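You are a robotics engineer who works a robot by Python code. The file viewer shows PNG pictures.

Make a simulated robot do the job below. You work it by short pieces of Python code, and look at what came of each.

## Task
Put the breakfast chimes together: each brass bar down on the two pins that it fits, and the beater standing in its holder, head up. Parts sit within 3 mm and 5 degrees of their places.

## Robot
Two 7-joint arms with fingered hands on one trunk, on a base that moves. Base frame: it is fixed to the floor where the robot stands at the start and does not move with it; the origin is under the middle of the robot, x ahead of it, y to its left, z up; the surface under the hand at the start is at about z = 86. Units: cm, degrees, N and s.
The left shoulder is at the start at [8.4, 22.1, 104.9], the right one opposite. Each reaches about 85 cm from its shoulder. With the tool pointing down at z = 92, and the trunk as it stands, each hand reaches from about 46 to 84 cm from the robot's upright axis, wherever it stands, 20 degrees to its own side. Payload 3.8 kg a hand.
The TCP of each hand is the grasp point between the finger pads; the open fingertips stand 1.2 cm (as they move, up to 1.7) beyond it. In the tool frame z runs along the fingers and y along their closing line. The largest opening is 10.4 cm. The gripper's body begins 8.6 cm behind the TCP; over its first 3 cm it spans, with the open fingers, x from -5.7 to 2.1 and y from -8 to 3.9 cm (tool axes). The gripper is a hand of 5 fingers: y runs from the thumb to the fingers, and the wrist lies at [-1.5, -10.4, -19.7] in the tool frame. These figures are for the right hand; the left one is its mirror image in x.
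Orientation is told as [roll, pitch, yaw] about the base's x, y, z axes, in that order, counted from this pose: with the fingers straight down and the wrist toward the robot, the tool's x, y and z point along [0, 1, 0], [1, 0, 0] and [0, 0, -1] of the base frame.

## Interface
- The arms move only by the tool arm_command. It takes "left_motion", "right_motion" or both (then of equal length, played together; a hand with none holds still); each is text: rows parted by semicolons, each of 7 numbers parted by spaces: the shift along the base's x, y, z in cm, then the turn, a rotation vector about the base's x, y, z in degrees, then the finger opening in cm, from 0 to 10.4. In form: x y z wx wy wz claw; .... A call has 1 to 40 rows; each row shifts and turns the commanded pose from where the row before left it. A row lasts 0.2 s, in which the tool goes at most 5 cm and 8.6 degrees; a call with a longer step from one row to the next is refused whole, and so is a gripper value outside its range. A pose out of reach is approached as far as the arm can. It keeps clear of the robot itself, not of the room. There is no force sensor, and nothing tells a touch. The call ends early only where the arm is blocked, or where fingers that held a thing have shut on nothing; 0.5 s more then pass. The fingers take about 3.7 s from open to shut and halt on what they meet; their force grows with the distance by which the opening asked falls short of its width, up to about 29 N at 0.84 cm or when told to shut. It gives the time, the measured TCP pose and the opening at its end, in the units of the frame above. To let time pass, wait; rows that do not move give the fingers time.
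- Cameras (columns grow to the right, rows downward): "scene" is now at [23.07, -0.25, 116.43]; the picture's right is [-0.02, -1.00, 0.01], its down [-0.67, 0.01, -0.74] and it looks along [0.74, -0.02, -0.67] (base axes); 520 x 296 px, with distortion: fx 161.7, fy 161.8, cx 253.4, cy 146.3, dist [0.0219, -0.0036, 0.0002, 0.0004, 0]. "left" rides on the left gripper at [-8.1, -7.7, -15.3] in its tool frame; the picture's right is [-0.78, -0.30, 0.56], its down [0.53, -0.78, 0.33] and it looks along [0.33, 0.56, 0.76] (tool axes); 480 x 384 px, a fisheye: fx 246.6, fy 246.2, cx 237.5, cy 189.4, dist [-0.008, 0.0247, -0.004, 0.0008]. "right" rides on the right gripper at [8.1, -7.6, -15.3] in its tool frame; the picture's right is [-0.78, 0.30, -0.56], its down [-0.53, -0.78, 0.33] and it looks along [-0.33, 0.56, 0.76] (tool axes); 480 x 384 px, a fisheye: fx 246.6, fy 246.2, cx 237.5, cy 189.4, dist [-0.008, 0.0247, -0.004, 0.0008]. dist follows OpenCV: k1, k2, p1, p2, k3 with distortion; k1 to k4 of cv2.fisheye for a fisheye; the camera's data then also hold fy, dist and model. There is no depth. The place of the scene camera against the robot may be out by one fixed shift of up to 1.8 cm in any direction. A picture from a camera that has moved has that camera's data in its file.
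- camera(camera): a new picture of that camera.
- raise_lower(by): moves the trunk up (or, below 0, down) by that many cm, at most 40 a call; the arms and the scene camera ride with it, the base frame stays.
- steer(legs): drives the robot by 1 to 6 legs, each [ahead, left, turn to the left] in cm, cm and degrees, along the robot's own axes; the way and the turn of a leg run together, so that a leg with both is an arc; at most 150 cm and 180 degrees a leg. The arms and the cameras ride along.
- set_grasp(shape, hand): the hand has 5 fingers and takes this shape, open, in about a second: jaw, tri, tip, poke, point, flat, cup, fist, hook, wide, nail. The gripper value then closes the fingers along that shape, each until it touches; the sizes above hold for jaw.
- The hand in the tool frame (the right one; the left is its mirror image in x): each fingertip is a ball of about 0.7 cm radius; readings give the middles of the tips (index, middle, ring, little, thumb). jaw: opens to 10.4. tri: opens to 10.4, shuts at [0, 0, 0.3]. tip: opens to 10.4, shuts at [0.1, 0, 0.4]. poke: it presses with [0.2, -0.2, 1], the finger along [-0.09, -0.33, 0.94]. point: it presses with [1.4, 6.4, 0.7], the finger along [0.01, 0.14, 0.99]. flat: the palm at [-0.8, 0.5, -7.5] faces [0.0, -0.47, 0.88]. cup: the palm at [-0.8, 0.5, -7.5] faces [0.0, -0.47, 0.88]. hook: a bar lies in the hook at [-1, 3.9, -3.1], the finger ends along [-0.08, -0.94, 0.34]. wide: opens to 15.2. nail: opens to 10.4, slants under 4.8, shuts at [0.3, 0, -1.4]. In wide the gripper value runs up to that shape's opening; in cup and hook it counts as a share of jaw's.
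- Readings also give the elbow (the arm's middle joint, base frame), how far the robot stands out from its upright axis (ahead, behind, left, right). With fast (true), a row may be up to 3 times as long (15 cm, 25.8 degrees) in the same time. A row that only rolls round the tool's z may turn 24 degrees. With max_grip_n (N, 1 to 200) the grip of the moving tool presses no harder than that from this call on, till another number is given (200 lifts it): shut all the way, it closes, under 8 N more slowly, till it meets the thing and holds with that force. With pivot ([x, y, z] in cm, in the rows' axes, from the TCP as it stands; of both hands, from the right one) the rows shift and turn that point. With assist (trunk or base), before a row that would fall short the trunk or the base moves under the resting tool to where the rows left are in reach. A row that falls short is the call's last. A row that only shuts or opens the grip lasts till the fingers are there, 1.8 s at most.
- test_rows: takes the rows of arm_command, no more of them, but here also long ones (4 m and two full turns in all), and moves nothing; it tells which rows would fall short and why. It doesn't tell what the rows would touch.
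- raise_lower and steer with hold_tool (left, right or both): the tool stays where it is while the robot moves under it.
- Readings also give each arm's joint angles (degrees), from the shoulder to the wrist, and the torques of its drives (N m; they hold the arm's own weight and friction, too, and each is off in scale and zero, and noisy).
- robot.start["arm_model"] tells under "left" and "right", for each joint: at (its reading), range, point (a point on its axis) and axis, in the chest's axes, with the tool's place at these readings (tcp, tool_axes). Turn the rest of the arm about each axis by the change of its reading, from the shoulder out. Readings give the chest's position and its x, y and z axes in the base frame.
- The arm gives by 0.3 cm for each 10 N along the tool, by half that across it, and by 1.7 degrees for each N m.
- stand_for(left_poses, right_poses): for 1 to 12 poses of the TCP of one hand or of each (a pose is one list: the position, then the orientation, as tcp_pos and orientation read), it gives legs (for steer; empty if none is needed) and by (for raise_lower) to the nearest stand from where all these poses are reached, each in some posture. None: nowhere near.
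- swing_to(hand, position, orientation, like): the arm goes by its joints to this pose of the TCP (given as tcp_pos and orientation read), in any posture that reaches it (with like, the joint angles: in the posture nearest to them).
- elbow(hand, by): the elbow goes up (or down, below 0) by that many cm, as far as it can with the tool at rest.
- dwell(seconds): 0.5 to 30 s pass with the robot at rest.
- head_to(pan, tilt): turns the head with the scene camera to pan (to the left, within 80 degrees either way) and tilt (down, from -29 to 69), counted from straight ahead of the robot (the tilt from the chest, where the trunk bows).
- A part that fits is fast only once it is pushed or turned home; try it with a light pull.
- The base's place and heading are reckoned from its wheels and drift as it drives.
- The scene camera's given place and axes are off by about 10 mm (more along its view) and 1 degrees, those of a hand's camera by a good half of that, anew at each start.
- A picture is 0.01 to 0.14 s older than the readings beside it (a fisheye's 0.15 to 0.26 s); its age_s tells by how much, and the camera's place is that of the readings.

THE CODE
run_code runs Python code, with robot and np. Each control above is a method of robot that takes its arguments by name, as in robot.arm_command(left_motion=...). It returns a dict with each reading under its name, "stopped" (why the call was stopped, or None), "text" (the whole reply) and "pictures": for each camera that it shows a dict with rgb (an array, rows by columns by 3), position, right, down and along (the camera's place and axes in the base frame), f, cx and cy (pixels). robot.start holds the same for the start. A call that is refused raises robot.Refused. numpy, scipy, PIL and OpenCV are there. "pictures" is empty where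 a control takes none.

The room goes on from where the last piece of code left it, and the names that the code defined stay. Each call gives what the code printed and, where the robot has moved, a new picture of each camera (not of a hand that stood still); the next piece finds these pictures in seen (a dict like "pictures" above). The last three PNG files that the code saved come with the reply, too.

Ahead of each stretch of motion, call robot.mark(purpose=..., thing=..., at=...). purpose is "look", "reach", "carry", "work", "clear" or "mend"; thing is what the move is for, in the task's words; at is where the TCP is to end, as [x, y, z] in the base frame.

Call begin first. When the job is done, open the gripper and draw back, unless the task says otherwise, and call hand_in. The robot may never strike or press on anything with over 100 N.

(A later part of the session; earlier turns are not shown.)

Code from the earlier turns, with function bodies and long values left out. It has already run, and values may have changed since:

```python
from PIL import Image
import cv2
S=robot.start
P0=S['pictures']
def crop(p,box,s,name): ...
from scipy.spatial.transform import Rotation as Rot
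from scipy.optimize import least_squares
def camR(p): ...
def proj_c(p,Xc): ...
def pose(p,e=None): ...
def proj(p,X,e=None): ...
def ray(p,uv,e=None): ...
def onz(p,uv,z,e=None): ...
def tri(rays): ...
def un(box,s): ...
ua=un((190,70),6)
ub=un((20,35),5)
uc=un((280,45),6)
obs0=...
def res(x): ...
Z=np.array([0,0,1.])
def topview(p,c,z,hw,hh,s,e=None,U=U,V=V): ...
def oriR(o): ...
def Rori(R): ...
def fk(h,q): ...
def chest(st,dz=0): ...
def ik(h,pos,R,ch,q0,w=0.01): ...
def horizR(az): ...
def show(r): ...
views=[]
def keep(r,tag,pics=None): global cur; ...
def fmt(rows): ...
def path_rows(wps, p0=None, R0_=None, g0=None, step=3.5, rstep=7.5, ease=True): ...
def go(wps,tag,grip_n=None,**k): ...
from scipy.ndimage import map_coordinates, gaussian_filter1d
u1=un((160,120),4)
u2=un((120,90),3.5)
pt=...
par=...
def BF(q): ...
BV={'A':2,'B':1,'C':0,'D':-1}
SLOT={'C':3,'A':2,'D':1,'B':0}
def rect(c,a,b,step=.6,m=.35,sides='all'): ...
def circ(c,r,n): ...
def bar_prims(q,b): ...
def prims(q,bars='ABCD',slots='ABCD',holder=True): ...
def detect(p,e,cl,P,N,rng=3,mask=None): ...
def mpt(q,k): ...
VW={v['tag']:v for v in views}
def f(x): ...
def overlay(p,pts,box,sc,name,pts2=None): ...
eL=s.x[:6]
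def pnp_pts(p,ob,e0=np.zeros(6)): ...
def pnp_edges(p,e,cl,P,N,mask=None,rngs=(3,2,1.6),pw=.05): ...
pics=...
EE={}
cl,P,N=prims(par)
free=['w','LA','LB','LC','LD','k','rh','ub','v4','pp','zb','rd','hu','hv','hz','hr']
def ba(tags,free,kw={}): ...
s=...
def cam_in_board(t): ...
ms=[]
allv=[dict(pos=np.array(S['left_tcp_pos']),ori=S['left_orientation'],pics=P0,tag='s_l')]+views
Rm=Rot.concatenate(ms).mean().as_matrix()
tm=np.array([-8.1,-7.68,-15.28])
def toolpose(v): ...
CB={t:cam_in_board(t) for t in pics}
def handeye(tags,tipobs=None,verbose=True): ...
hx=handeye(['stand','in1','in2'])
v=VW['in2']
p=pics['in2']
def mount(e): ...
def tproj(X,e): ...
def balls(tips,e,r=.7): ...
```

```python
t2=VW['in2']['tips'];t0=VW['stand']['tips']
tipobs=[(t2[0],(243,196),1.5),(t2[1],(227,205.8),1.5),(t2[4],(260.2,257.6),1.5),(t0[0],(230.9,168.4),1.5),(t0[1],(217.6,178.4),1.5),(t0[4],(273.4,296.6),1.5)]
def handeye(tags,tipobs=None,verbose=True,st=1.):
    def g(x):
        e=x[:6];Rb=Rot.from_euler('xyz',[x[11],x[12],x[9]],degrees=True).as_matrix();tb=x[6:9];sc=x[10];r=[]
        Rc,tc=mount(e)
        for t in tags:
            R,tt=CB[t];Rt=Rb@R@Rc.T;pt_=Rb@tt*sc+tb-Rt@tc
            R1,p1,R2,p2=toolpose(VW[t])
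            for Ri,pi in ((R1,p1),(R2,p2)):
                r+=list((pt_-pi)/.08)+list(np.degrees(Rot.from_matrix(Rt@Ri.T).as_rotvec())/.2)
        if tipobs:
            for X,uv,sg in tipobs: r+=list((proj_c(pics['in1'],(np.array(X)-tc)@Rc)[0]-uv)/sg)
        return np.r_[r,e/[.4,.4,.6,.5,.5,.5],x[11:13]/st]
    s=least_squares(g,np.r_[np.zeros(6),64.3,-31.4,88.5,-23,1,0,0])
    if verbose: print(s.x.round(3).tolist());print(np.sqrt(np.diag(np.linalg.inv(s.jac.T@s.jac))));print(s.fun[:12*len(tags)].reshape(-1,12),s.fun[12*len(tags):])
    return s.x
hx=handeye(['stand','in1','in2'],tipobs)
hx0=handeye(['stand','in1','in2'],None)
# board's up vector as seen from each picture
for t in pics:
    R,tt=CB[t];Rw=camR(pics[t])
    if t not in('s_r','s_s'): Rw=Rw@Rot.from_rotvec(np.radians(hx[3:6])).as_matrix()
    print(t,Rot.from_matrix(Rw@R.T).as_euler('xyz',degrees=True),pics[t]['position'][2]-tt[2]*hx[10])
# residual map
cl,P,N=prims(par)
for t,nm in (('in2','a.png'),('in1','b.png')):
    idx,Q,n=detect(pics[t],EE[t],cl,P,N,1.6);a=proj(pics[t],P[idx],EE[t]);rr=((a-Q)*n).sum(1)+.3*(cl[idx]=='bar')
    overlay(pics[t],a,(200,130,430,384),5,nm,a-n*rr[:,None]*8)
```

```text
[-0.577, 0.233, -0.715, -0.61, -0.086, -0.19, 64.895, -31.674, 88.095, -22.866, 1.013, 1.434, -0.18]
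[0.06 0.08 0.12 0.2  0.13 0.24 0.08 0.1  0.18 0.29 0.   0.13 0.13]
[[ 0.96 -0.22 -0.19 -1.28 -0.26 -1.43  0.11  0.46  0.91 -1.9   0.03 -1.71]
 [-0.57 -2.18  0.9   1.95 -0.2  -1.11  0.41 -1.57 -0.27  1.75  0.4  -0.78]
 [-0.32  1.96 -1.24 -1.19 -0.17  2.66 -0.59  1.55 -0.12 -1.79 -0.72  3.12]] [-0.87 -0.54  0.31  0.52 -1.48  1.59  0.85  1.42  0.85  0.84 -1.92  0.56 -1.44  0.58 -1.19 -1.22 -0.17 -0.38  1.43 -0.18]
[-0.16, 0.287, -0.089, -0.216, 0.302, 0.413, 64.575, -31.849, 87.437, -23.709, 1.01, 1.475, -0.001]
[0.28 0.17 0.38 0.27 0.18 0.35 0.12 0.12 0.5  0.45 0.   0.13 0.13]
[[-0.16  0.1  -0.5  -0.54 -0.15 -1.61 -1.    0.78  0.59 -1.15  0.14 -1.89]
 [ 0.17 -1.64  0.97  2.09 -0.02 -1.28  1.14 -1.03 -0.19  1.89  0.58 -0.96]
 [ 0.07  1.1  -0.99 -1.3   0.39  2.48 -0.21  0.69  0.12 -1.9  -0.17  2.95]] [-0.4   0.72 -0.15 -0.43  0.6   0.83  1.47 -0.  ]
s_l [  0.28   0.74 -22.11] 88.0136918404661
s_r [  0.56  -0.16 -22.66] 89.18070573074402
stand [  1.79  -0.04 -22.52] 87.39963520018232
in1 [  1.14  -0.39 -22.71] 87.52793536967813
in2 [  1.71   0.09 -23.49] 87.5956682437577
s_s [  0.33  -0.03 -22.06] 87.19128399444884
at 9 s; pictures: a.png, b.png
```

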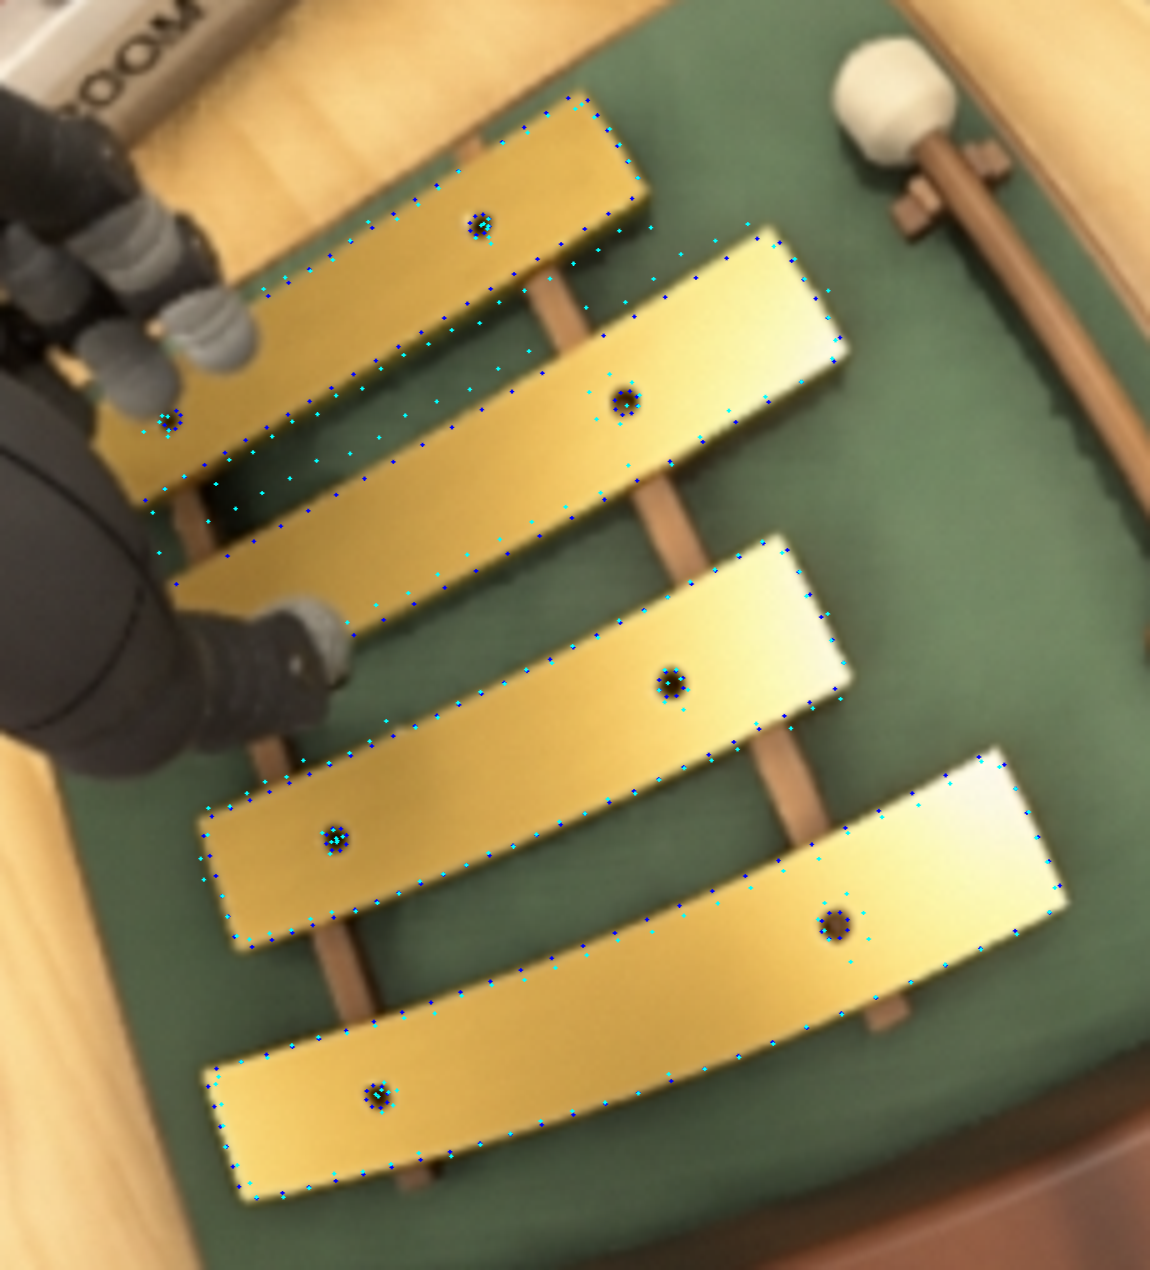

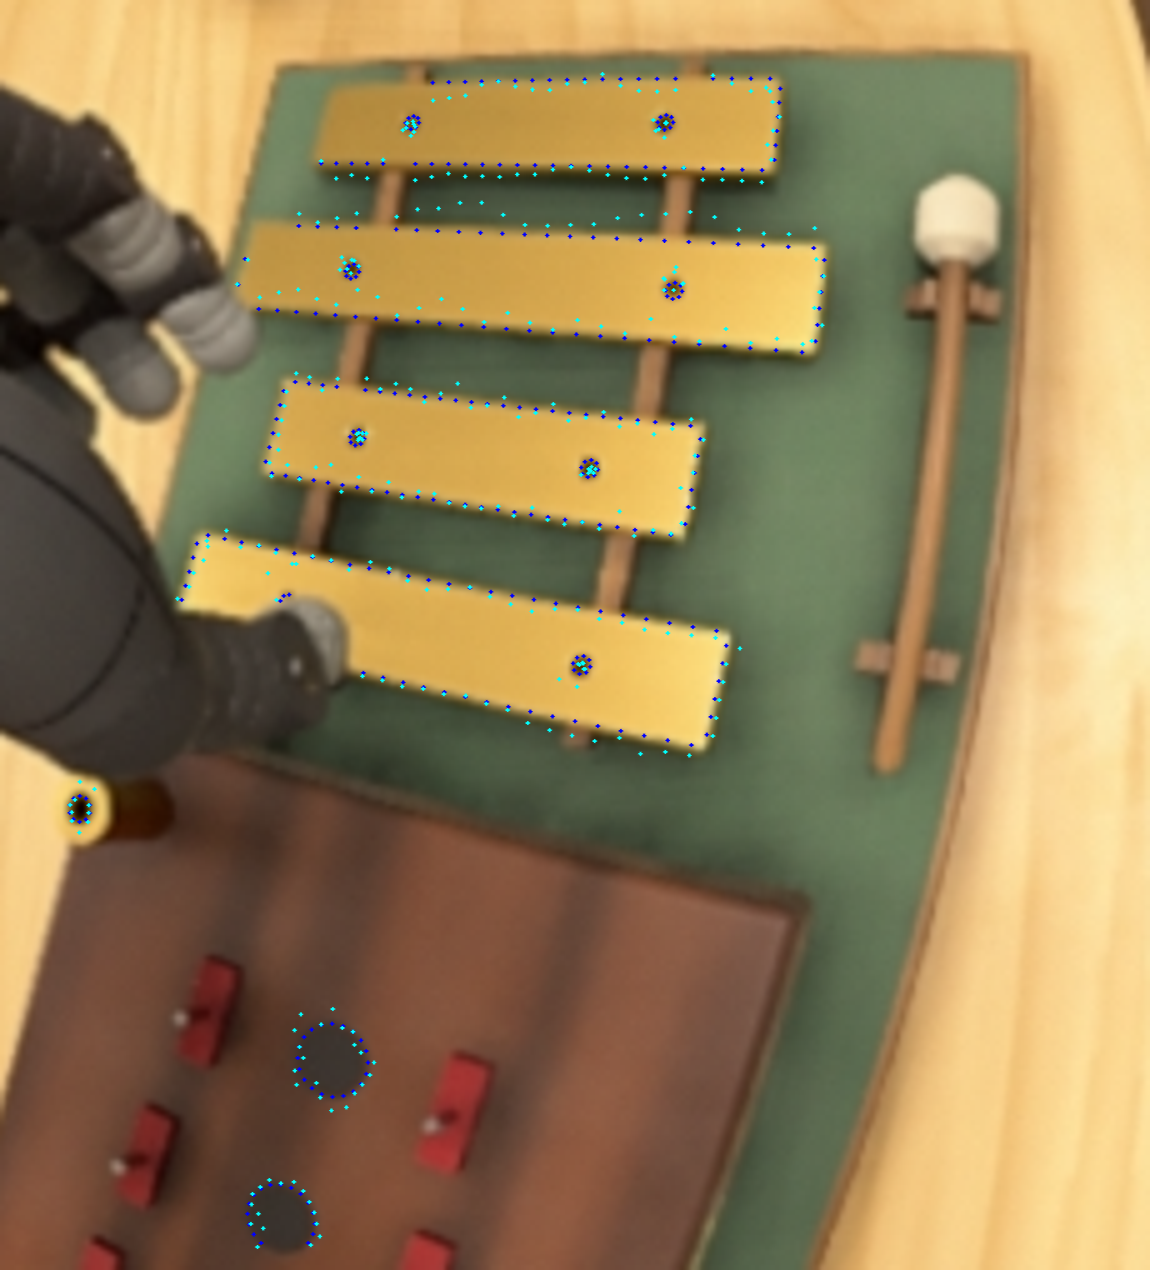

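```python
for b in 'ABCD': par['du'+b]=0.;par['dv'+b]=0.;par['da'+b]=0.
Rb,tb=BF(par)
for nm,ob in {'mNR':{'in2':u2(848,78),'in1':u1(975,85),'stand':un((200,110),4)(1057,480)},'mFR':{'in1':u1(383,96),'stand':un((200,110),4)(757,65),'s_r':ub(1073,832)},'mNL':{'stand':un((200,110),4)(174,913),'s_l':uc(148,930),'s_r':ub(67,261)},
   'tail':{'in2':u2(1183,657),'in1':u1(871,652),'s_r':ub(396,741),'s_s':ua(635,430)},'head':{'in2':u2(906,211),'in1':u1(925,217),'s_r':ub(616,1048),'s_s':ua(990,511)}}.items():
    X,rr=tri([ray(pics[t],uv,EE[t]) for t,uv in ob.items()]);print(nm,Rb.T@(X-tb),np.array(rr))
```

```text
mNR [-15.5   -8.68  -1.41] [0.05 0.09 0.06]
mFR [11.43 -8.6  -1.25] [0.06 0.09 0.1 ]
mNL [-15.3   41.87  -1.81] [0.08 0.19 0.17]
tail [-13.63  12.19  -0.18] [0.08 0.12 0.05 0.02]
head [-13.67  -2.55  -0.03] [0.1  0.04 0.05 0.1 ]
at 9 s; pictures: none, as the robot has not moved
```

```python
par.update(mn=-15.45,mf=11.4,mr=-8.65,ml=41.8,mz=-1.45)
def prims(q,bars='ABCD',slots='ABCD',holder=True,mat=True,world=True):
    out=[]
    for b in bars:
        Rz=Rot.from_euler('z',q['da'+b],degrees=True).as_matrix()
        out+=[(c,P@Rz.T+[q['du'+b],BV[b]*q['pb']+q['dv'+b],0],N@Rz.T) for c,P,N in bar_prims(q,b)]
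    for b in slots:
        c=np.array([q['ub'],q['v4']+SLOT[b]*q['pp'],q['zb']])
        out.append(('disc',)+circ(c,q['rd'],20))
    if holder: out.append(('hin',)+circ(np.array([q['hu'],q['hv'],q['hz']]),q['hr'],10))
    if mat: out.append(('mat',)+rect(np.array([(q['mn']+q['mf'])/2,(q['mr']+q['ml'])/2,q['mz']]),(q['mf']-q['mn'])/2,(q['ml']-q['mr'])/2,(30,60),m=.8))
    R,t=BF(q) if world else (np.eye(3),np.zeros(3))
    cl=np.concatenate([[c]*len(P) for c,P,N in out]);P=np.concatenate([o[1] for o in out]);N=np.concatenate([o[2] for o in out])
    return cl,P@R.T+t,N@R.T
def detect(p,e,cl,P,N,rng=3,mask=None):
    a=proj(p,P,e);T=np.cross(N,Z) if N.shape[1]==3 else N[:,3:];N=N[:,:3]
    tt=proj(p,P+.02*T,e)-a;n=np.stack([tt[:,1],-tt[:,0]],1);n/=np.linalg.norm(n,axis=1)[:,None]
    n*=np.sign(((proj(p,P+.02*N,e)-a)*n).sum(1))[:,None]
    im=p['rgb'].astype(float);H,Wd=im.shape[:2]
    s=np.arange(-rng-2,rng+2.01,.2);xy=a[:,None]+n[:,None]*s[None,:,None]
    C=np.stack([map_coordinates(im[...,k],[xy[...,1],xy[...,0]],order=3,mode='nearest') for k in range(3)],-1)
    idx=[];Q=[]
    for i in range(len(P)):
        if not(4<a[i,0]<Wd-5 and 4<a[i,1]<H-5): continue
        if mask is not None and mask[int(a[i,1]),int(a[i,0])]: continue
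        c=cl[i];f=C[i,:,0]
        if c=='mat': f=C[i,:,0]-C[i,:,1]
        sg=-1 if c in('bar','hout') else 1
        g=sg*gaussian_filter1d(f,2,order=1)*5
        j=10+np.argmax(g[10:-10])
        if j<=10 or j>=len(s)-11: continue
        if g[j]<{'bar':28,'hole':25,'disc':6,'hin':30,'hout':25,'mat':10}[c]: continue
        ins=C[i,j-9];ou=C[i,j+9]
        br=ins if sg<0 else ou
        if c in('bar','hole','hin','hout') and not(br[0]>110 and br[1]>.7*br[0] and (br[0]-br[2]>45 or br[0]>240)): continue
        if c=='disc' and not(ou[0]-ou[1]>12 and abs(ins[0]-ins[1])<22 and ou[1]<.72*ou[0]): continue
        if c=='mat' and not(ins[1]>ins[0]+4 and ou[0]>ou[1]+15): continue
        d=.5*(g[j-1]-g[j+1])/(g[j-1]-2*g[j]+g[j+1])
        idx.append(i);Q.append(a[i]+n[i]*(s[j]+.2*d))
    idx=np.array(idx,int);return idx,np.array(Q).reshape(-1,2),n[idx]
free=['w','LA','LB','LC','LD','k','rh','ub','v4','pp','zb','rd','hu','hv','hz','hr','mn','mf','mr','ml','mz','duA','duB','duD','dvB','dvD','daA','daB','daC','daD']
for it in range(3): s=ba(list(pics),free)
print({k:round(float(v),3) for k,v in par.items()});print(s.x[len(free):].reshape(-1,7),np.median(np.abs(s.fun)))
CB={t:cam_in_board(t) for t in pics}
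hx=handeye(['stand','in1','in2'],tipobs)
hx0=handeye(['stand','in1','in2'],None)
for t in pics:
    R,tt=CB[t];Rw=camR(pics[t])
    if t not in('s_r','s_s'): Rw=Rw@Rot.from_rotvec(np.radians(hx[3:6])).as_matrix()
    print(t,Rot.from_matrix(Rw@R.T).as_euler('xyz',degrees=True),pics[t]['position'][2]-tt[2]*hx[10])
```

```text
{'x': 64.637, 'y': -31.833, 'z': 87.827, 'yaw': -23.599, 'pb': 5.52, 'w': 3.179, 'LA': 17.565, 'LB': 13.915, 'LC': 19.708, 'LD': 16.072, 'k': 0.551, 'rh': 0.25, 'ub': -1.939, 'v4': 23.045, 'pp': 5.121, 'zb': 3.031, 'rd': 1.047, 'hp': 0.5, 'pw': 3.1, 'pl': 1.1, 'hu': 5.934, 'hv': 18.123, 'hz': 6.169, 'hr': 0.362, 'hR': 0.95, 'duA': 0.02, 'dvA': 0.0, 'daA': -0.052, 'duB': 0.005, 'dvB': -0.0, 'daB': -0.03, 'duC': 0.0, 'dvC': 0.0, 'daC': 0.017, 'duD': -0.036, 'dvD': 0.192, 'daD': 0.051, 'mn': -15.351, 'mf': 11.334, 'mr': -8.438, 'ml': 41.9, 'mz': -1.296}
[[ 0.69  0.33  0.18  0.77  0.17  0.56  0.15]
 [-0.75  1.37  2.39 -0.04  0.31  0.86  0.19]
 [ 0.19  0.62  0.16  0.26  0.27  0.26  0.07]
 [-0.27  0.5   0.32  0.01  0.39  0.22  0.03]
 [-0.26  0.49 -0.03 -0.03  0.03 -0.54 -0.04]
 [ 1.75 -0.02  0.26  0.23  1.11  0.88  0.09]] 0.09136171029014377
[-0.626, 0.591, -0.697, 0.179, 0.024, -0.117, 64.911, -31.878, 88.034, -23.49, 1.023, -0.194, -0.255]
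[0.06 0.08 0.12 0.2  0.13 0.24 0.08 0.1  0.17 0.29 0.   0.13 0.12]
[[ 0.29 -0.59 -0.19 -0.43 -0.16 -1.24 -0.55  0.08  0.9  -1.05  0.13 -1.51]
 [-0.04 -0.82  0.24  0.87 -0.6  -1.2   0.93 -0.2  -0.92  0.67 -0.   -0.87]
 [-0.18  0.97 -0.57 -0.32  0.54  2.27 -0.46  0.56  0.54 -0.92 -0.01  2.73]] [-0.78 -1.07  0.38  0.1  -1.2   0.87  0.88  1.09  0.87  0.6  -1.45 -0.14 -1.57  1.48 -1.16  0.36  0.05 -0.23 -0.19 -0.25]
[-0.251, 0.714, -0.254, 0.134, 0.064, -0.13, 64.828, -31.872, 87.478, -23.48, 1.022, -0.156, -0.182]
[0.28 0.18 0.38 0.27 0.19 0.35 0.12 0.12 0.5  0.45 0.   0.13 0.13]
[[-0.07 -0.22 -0.32 -0.09 -0.19 -1.3  -0.91  0.46  0.77 -0.71  0.1  -1.57]
 [ 0.16 -0.79  0.28  0.98 -0.53 -1.26  1.14 -0.18 -0.88  0.78  0.07 -0.93]
 [-0.03  0.57 -0.48 -0.28  0.78  2.21 -0.3   0.17  0.63 -0.88  0.23  2.67]] [-0.63  1.79 -0.42  0.27  0.13 -0.26 -0.16 -0.18]
s_l [ -0.14   0.11 -22.71] 87.3565832359248
s_r [ -0.37   0.3  -22.82] 89.43971877819968
stand [  0.01  -0.2  -23.19] 87.15681856847817
in1 [ -0.32  -0.31 -23.31] 87.304153207818
in2 [ -0.03  -0.18 -24.04] 87.27240961168907
s_s [ -0.01   0.25 -22.19] 87.31536767998237
at 9 s; pictures: none, as the robot has not moved
```

```python
def rescale(hx):
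    global CB
    CB={t:cam_in_board(t) for t in pics};sc=hx[10]
    for k in par:
        if k not in('x','y','z','yaw','k') and not k.startswith('da'): par[k]*=sc
    par.update(x=hx[6],y=hx[7],z=hx[8],yaw=hx[9]);Rb,tb=BF(par)
    for t in pics:
        R,tt=CB[t];Rw=Rb@R;tw=Rb@tt*sc+tb;Rn=camR(pics[t])
        EE[t]=np.r_[Rn.T@(tw-pics[t]['position']),np.degrees(Rot.from_matrix(Rn.T@Rw).as_rotvec())]
    CB={t:cam_in_board(t) for t in pics};hx[10]=1
rescale(hx)
pr=robot.camera(camera='right')['pictures']['right'];ps=VW['in2']['pics']['scene']
cl,P,N=prims(par)
eS,n,m=pnp_edges(ps,EE['s_s'],cl,P,N,rngs=(3,3,2,1.6));print(eS,n,m,EE['s_s'])
eR,n,m=pnp_edges(pr,EE['s_r'],cl,P,N,rngs=(5,4,3,2,1.6));print(eR,n,m,EE['s_r'])
def tool_from_cam(p,e):
    R,t=pose(p,e);Rc,tc=mount(hx);Rt=R@Rc.T;return Rt,t-Rt@tc
Rt,ptt=tool_from_cam(pics['in2'],EE['in2']);print(ptt,Rori(Rt))
TW=VW['in2']['tips']@Rt.T+ptt
def wballs(p,e,TW,r=.7):
    R,tc=pose(p,e);o=[]
    for X in TW:
        d=X-tc;d/=np.linalg.norm(d);a=np.cross(d,Z);a/=np.linalg.norm(a);b=np.cross(d,a)
        o+=[X]+[X+r*(a*np.cos(t)+b*np.sin(t)) for t in np.arange(16)*np.pi/8]
    return proj(p,np.array(o),e)
overlay(ps,proj(ps,P,eS),(210,135,290,215),13,'a.png',wballs(ps,eS,TW))
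overlay(pr,proj(pr,P,eR),(20,40,140,170),8,'b.png',wballs(pr,eR,TW))
```

```text
[ 1.39 -0.77 -0.74 -0.17  0.74  0.48] 459 0.12125567975560189 [ 1.2  -0.16 -0.89  0.23  1.03  0.81]
[ 0.13  0.93  1.54  0.21 -0.27  0.34] 268 0.16786410527116924 [-0.22  1.12  1.19  0.02  0.27  0.78]
[ 65.06 -30.9   96.12] [  -0.23    0.2  -112.45]
at 9 s; pictures: a.png, b.png
```

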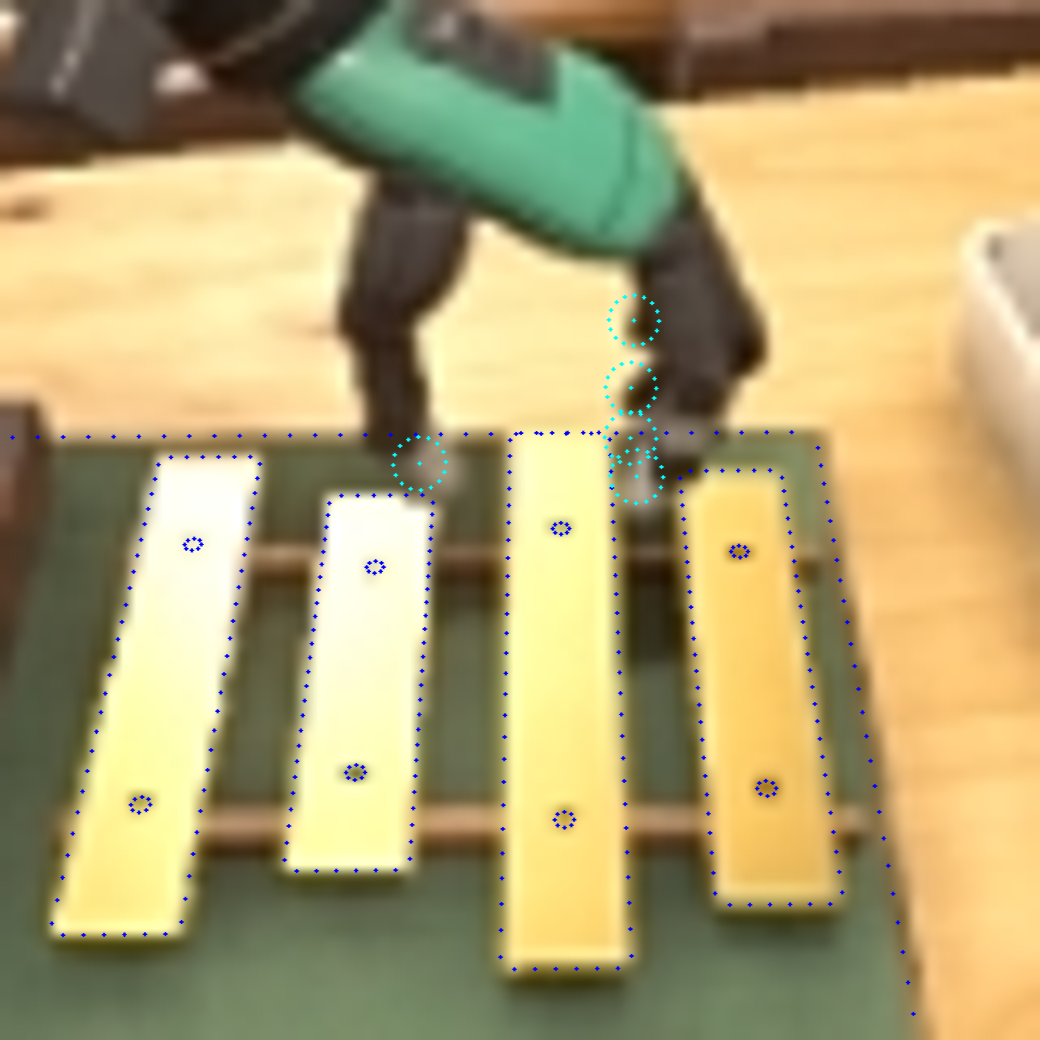

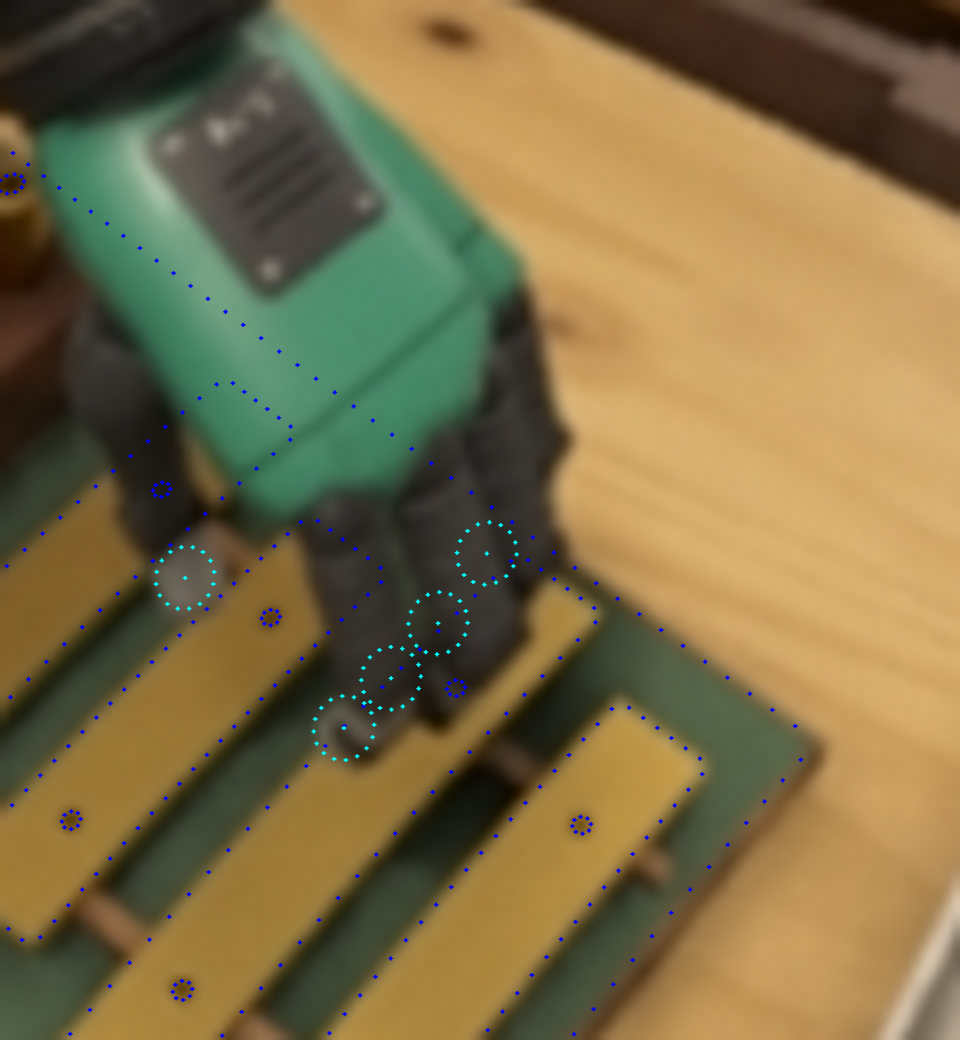

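```python
us=un((210,135),13);ur=un((20,40),8)
for nm,i,a,b,c in (('thumb',4,(260.2,257.6),us(430,474),ur(187,583)),('index',0,(243,196),us(640,487),ur(350,735))):
    X,rr=tri([ray(pics['in2'],a,EE['in2']),ray(ps,b,eS),ray(pr,c,eR)]);print(nm,Rt.T@(X-ptt),VW['in2']['tips'][i],np.array(rr))
Rb,tb=BF(par);U,V=Rb[:,0],Rb[:,1]
RB=oriR([0,0,par['yaw']-90])
def b2w(u,v,z): return Rb@np.array([u,v,z])+tb
def w2b(X): return (np.array(X)-tb)@Rb
def locate(bars='ABCD',slots='ABCD',mask=None,e0=None,pw=.3,rngs=(4,3,2,1.6),**k):
    v=views[-1];p=v['pics']['left'];cl,P,N=prims(par,bars,slots,**k)
    e,n,m=pnp_edges(p,hx[:6].copy() if e0 is None else e0,cl,P,N,mask,rngs=rngs,pw=pw)
    t=v['tag'];pics[t]=p;EE[t]=e;VW[t]=v;CB[t]=cam_in_board(t)
    v['Rt'],v['pt']=tool_from_cam(p,e)
    print(t,'e',e,n,round(m,3),'tool',v['pt'],Rori(v['Rt']),'board',w2b(v['pt']),'vis-read',v['pt']-v['pos'])
    return v['Rt'],v['pt']
robot.mark(purpose='reach',thing='longest brass bar',at=[float(a) for a in b2w(-.15,0,.15)])
r=go([(b2w(-.15,.05,2.0),RB,3.8)],'C_pre',p0=ptt,R0_=Rt,step=2)
Rt,ptt=locate()
print(w2b(views[-1]['tips']@Rt.T+ptt))
crop(views[-1]['pics']['left'],(170,100,400,330),5,'a.png')
crop(views[-1]['pics']['scene'],(210,135,290,215),13,'b.png')
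```

```text
thumb [-0.04 -2.7   0.52] [ 0.01 -2.85  0.28] [0.04 0.15 0.13]
index [-0.49  2.99  0.75] [-0.62  2.9   0.3 ] [0.01 0.05 0.04]
5 rows
stopped None
time_s 10.0
left_tcp_pos [64.69, -31.84, 89.75]
left_orientation [0.3, 0.1, -113.8]
left_grip_width 3.82
left_fingertips [[-0.56, 2.63, 0.34], [1.03, 2.7, 0.4], [2.71, 2.73, -0.01], [4.16, 2.85, -1.24], [0.02, -2.66, 0.3]]
left_joint angles [76.6, 8.0, -64.9, 46.9, 92.8, -72.8, -62.0]
left_joint torques [18.12, -1.4, 5.2, 3.01, 0.79, 0.54, 0.06]
left_elbow [49.82, 3.0, 109.85]
right_tcp_pos [44.16, -52.25, 121.49]
robot x, y, heading [11.26, -6.84, -22.0]
chest position [11.27, -6.8, 118.82]
C_pre e [-0.74  0.68 -0.52  0.34  0.26  0.18] 250 0.113 tool [ 64.72 -32.04  89.78] [   0.26    0.22 -114.17] board [-0.11 -0.22  1.75] vis-read [ 0.03 -0.2   0.03]
[[-0.7  -2.85  1.4 ]
 [ 0.89 -2.94  1.34]
 [ 2.57 -2.99  1.76]
 [ 4.01 -3.13  3.  ]
 [-0.06  2.44  1.46]]
at 10 s; pictures: scene, left, a.png, b.png
```

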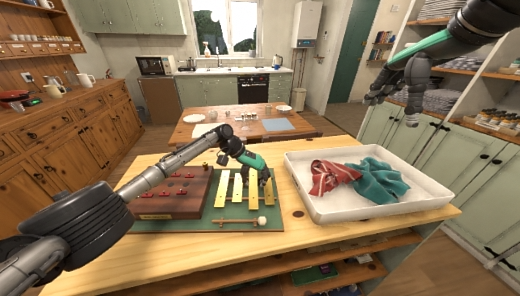

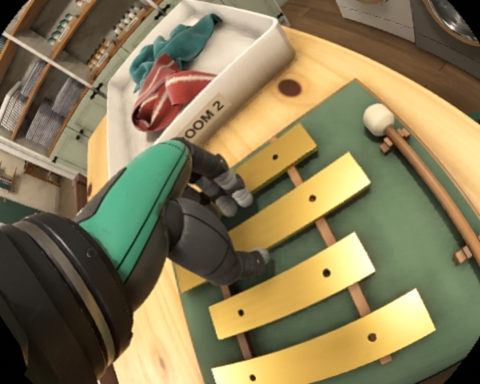

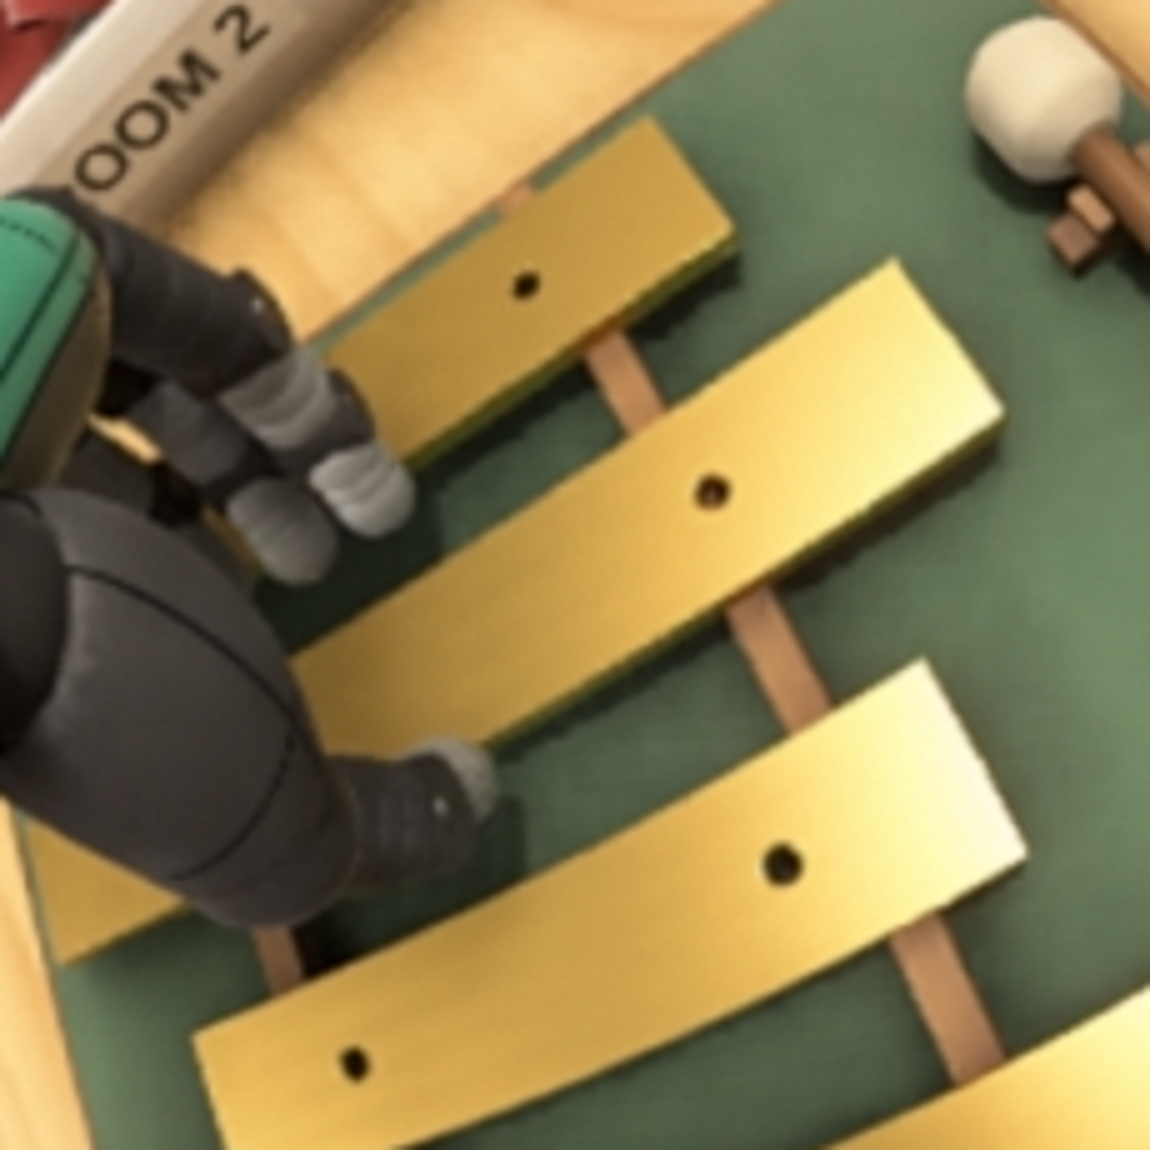

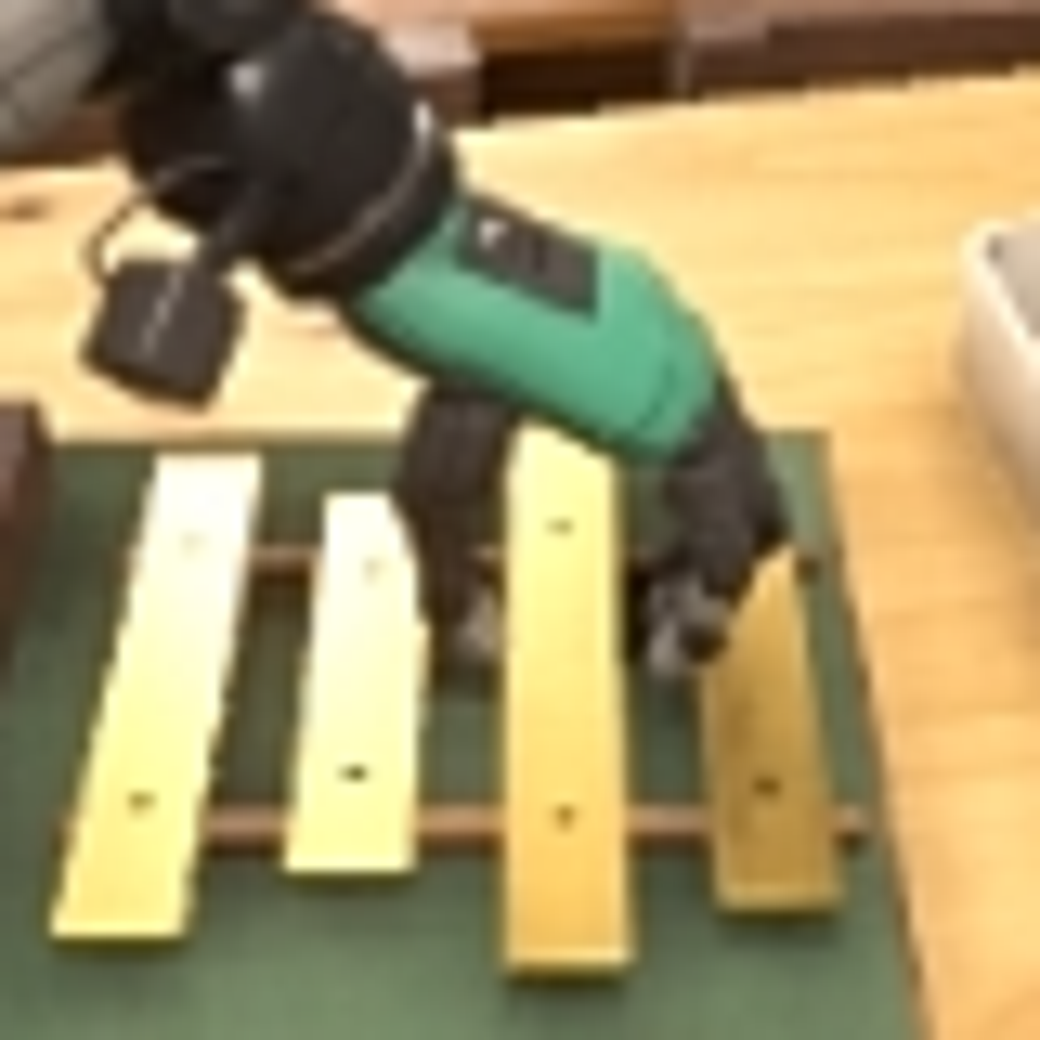

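```python
p=pics['C_pre'];e=EE['C_pre']
for b in 'DC':
    zs=np.arange(.3,-1.0,-.05);us_=np.r_[np.linspace(-7.5,-6,10),np.linspace(-3.8,-2,10)]
    X=np.array([[b2w(u,BV[b]*par['pb']+par['dv'+b]+par['w']/2,z) for u in us_] for z in zs]);a=proj(p,X.reshape(-1,3),e)
    c=np.stack([map_coordinates(p['rgb'][...,k].astype(float),[a[:,1],a[:,0]],order=3) for k in range(3)],1).reshape(len(zs),-1,3).mean(1)
    print(b,[(round(z,2),)+tuple(int(x) for x in cc) for z,cc in zip(zs.tolist(),c)])
pr=robot.camera(camera='right')['pictures']['right'];ps=views[-1]['pics']['scene']
eS,n,m=pnp_edges(ps,eS,cl,P,N,rngs=(3,2,1.6));eR,n,m=pnp_edges(pr,eR,cl,P,N,rngs=(3,2,1.6));print(eS,eR)
TW=views[-1]['tips']@Rt.T+ptt
overlay(ps,proj(ps,P,eS),(235,170,275,200),26,'a.png',wballs(ps,eS,TW[[0,4]]))
overlay(pr,proj(pr,P,eR),(35,105,95,160),16,'b.png',wballs(pr,eR,TW[[0,1,4]]))
overlay(p,proj(p,P,e),(205,175,285,285),9,'c.png',wballs(p,e,TW[[0,1,4]]))
```

```text
D [(0.3, 194, 154, 76), (0.25, 191, 153, 77), (0.2, 184, 148, 75), (0.15, 173, 140, 69), (0.1, 158, 129, 61), (0.05, 141, 115, 51), (0.0, 123, 101, 39), (-0.05, 106, 88, 30), (-0.1, 93, 78, 23), (-0.15, 84, 72, 20), (-0.2, 79, 69, 20), (-0.25, 76, 68, 22), (-0.3, 74, 68, 25), (-0.35, 72, 67, 27), (-0.4, 68, 64, 27), (-0.45, 63, 60, 26), (-0.5, 56, 54, 23), (-0.55, 48, 46, 20), (-0.6, 40, 39, 16), (-0.65, 33, 33, 13), (-0.7, 28, 28, 11), (-0.75, 25, 25, 11), (-0.8, 23, 24, 12), (-0.85, 23, 24, 13), (-0.9, 23, 24, 14), (-0.95, 23, 25, 15)]
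C [(0.3, 221, 193, 112), (0.25, 214, 187, 108), (0.2, 203, 178, 101), (0.15, 191, 167, 93), (0.1, 177, 154, 83), (0.05, 161, 140, 72), (0.0, 145, 125, 61), (-0.05, 129, 111, 51), (-0.1, 115, 99, 42), (-0.15, 103, 89, 36), (-0.2, 93, 81, 31), (-0.25, 85, 75, 28), (-0.3, 79, 70, 27), (-0.35, 74, 66, 26), (-0.4, 69, 63, 26), (-0.45, 65, 59, 26), (-0.5, 60, 55, 25), (-0.55, 56, 51, 23), (-0.6, 51, 47, 22), (-0.65, 47, 43, 20), (-0.7, 43, 40, 19), (-0.75, 40, 37, 18), (-0.8, 38, 35, 17), (-0.85, 36, 34, 18), (-0.9, 35, 33, 18), (-0.95, 35, 33, 19)]
[ 1.46 -0.81 -0.7  -0.22  0.68  0.51] [ 0.22  0.86  1.58  0.13 -0.35  0.31]
at 10 s; pictures: a.png, b.png, c.png
```

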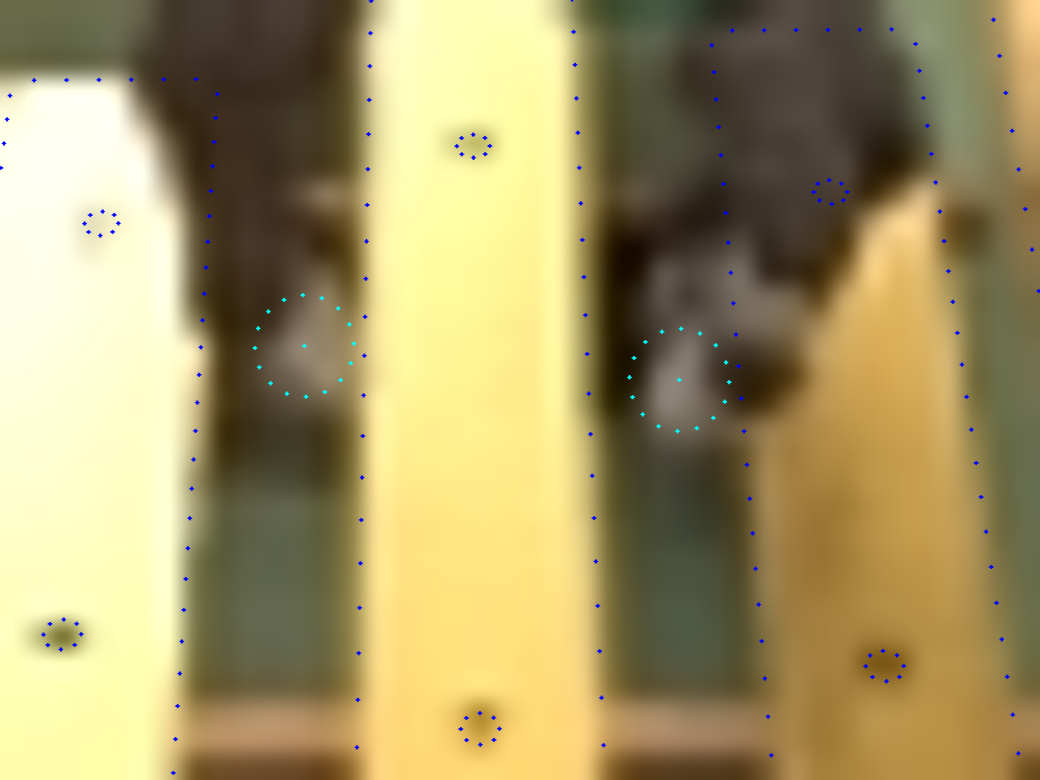

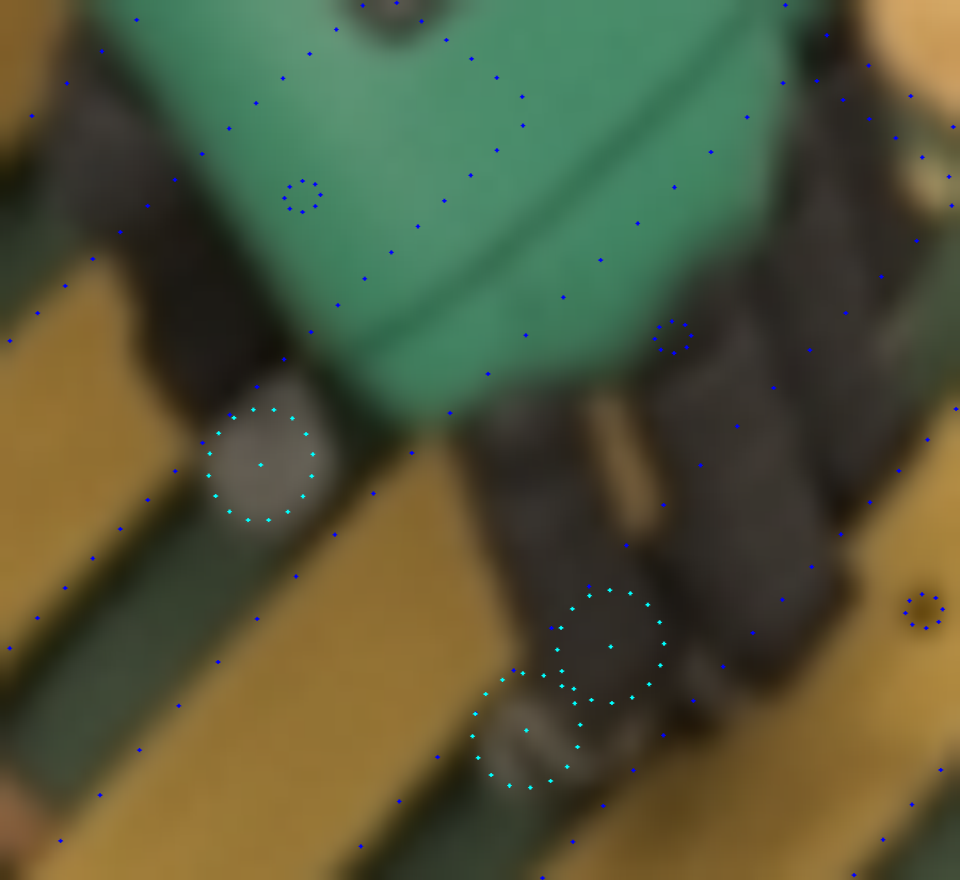

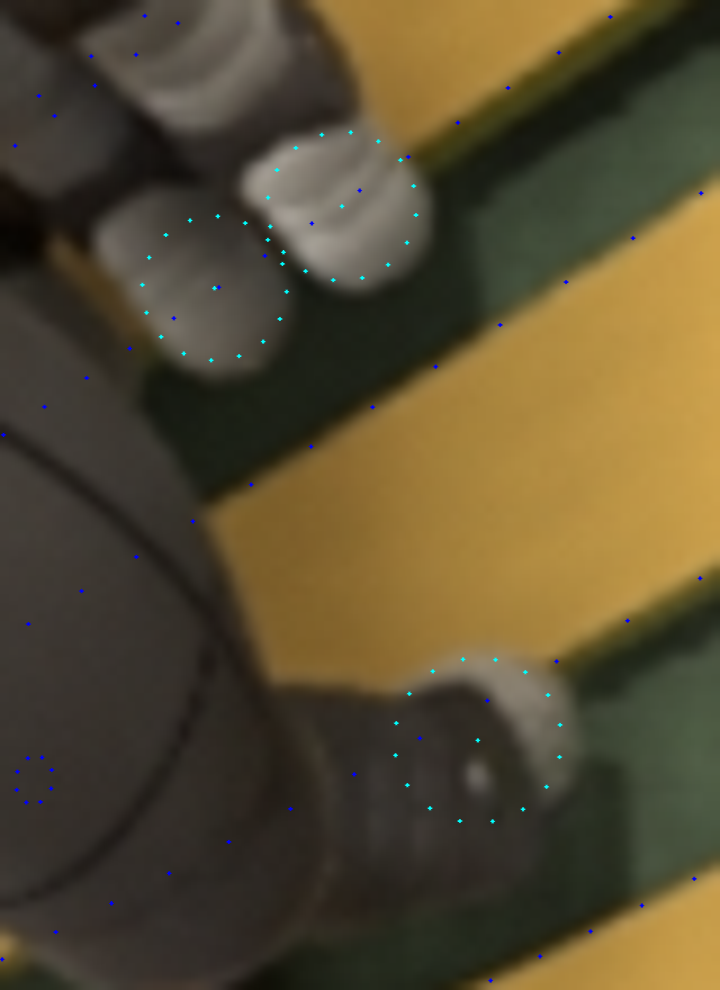

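```python
r=go([(b2w(-.15,.05,1.3),RB,3.8),(b2w(-.15,.05,.2),RB,3.8)],'C_down',p0=ptt,R0_=Rt,step=.5)
Rt,ptt=locate()
print(w2b(views[-1]['tips']@Rt.T+ptt))
crop(views[-1]['pics']['left'],(170,100,400,330),5,'a.png')
crop(views[-1]['pics']['scene'],(210,135,290,215),10,'b.png')
```

```text
5 rows
stopped None
time_s 11.4
left_tcp_pos [64.93, -31.51, 88.63]
left_orientation [0.7, -0.8, -113.3]
left_grip_width 3.77
left_fingertips [[-0.56, 2.63, 0.34], [1.05, 2.43, 0.26], [2.71, 2.73, -0.01], [4.16, 2.85, -1.24], [0.02, -2.66, 0.3]]
left_joint angles [75.8, 8.8, -66.4, 46.7, 94.8, -70.6, -63.4]
left_joint torques [14.4, -1.88, 3.77, 2.13, 0.43, 0.33, 0.01]
left_elbow [49.44, 3.7, 109.48]
right_tcp_pos [44.1, -52.15, 121.4]
robot x, y, heading [11.27, -6.84, -22.0]
chest position [11.17, -6.61, 118.72]
C_down e [-0.63  0.56 -0.51  0.18  0.26  0.27] 244 0.144 tool [ 64.84 -31.7   88.58] [   0.62   -0.6  -113.67] board [-0.13  0.13  0.54] vis-read [-0.09 -0.19 -0.05]
[[-0.69 -2.5   0.23]
 [ 0.91 -2.3   0.32]
 [ 2.57 -2.61  0.61]
 [ 4.01 -2.72  1.86]
 [-0.1   2.79  0.22]]
at 11 s; pictures: scene, left, a.png, b.png
```

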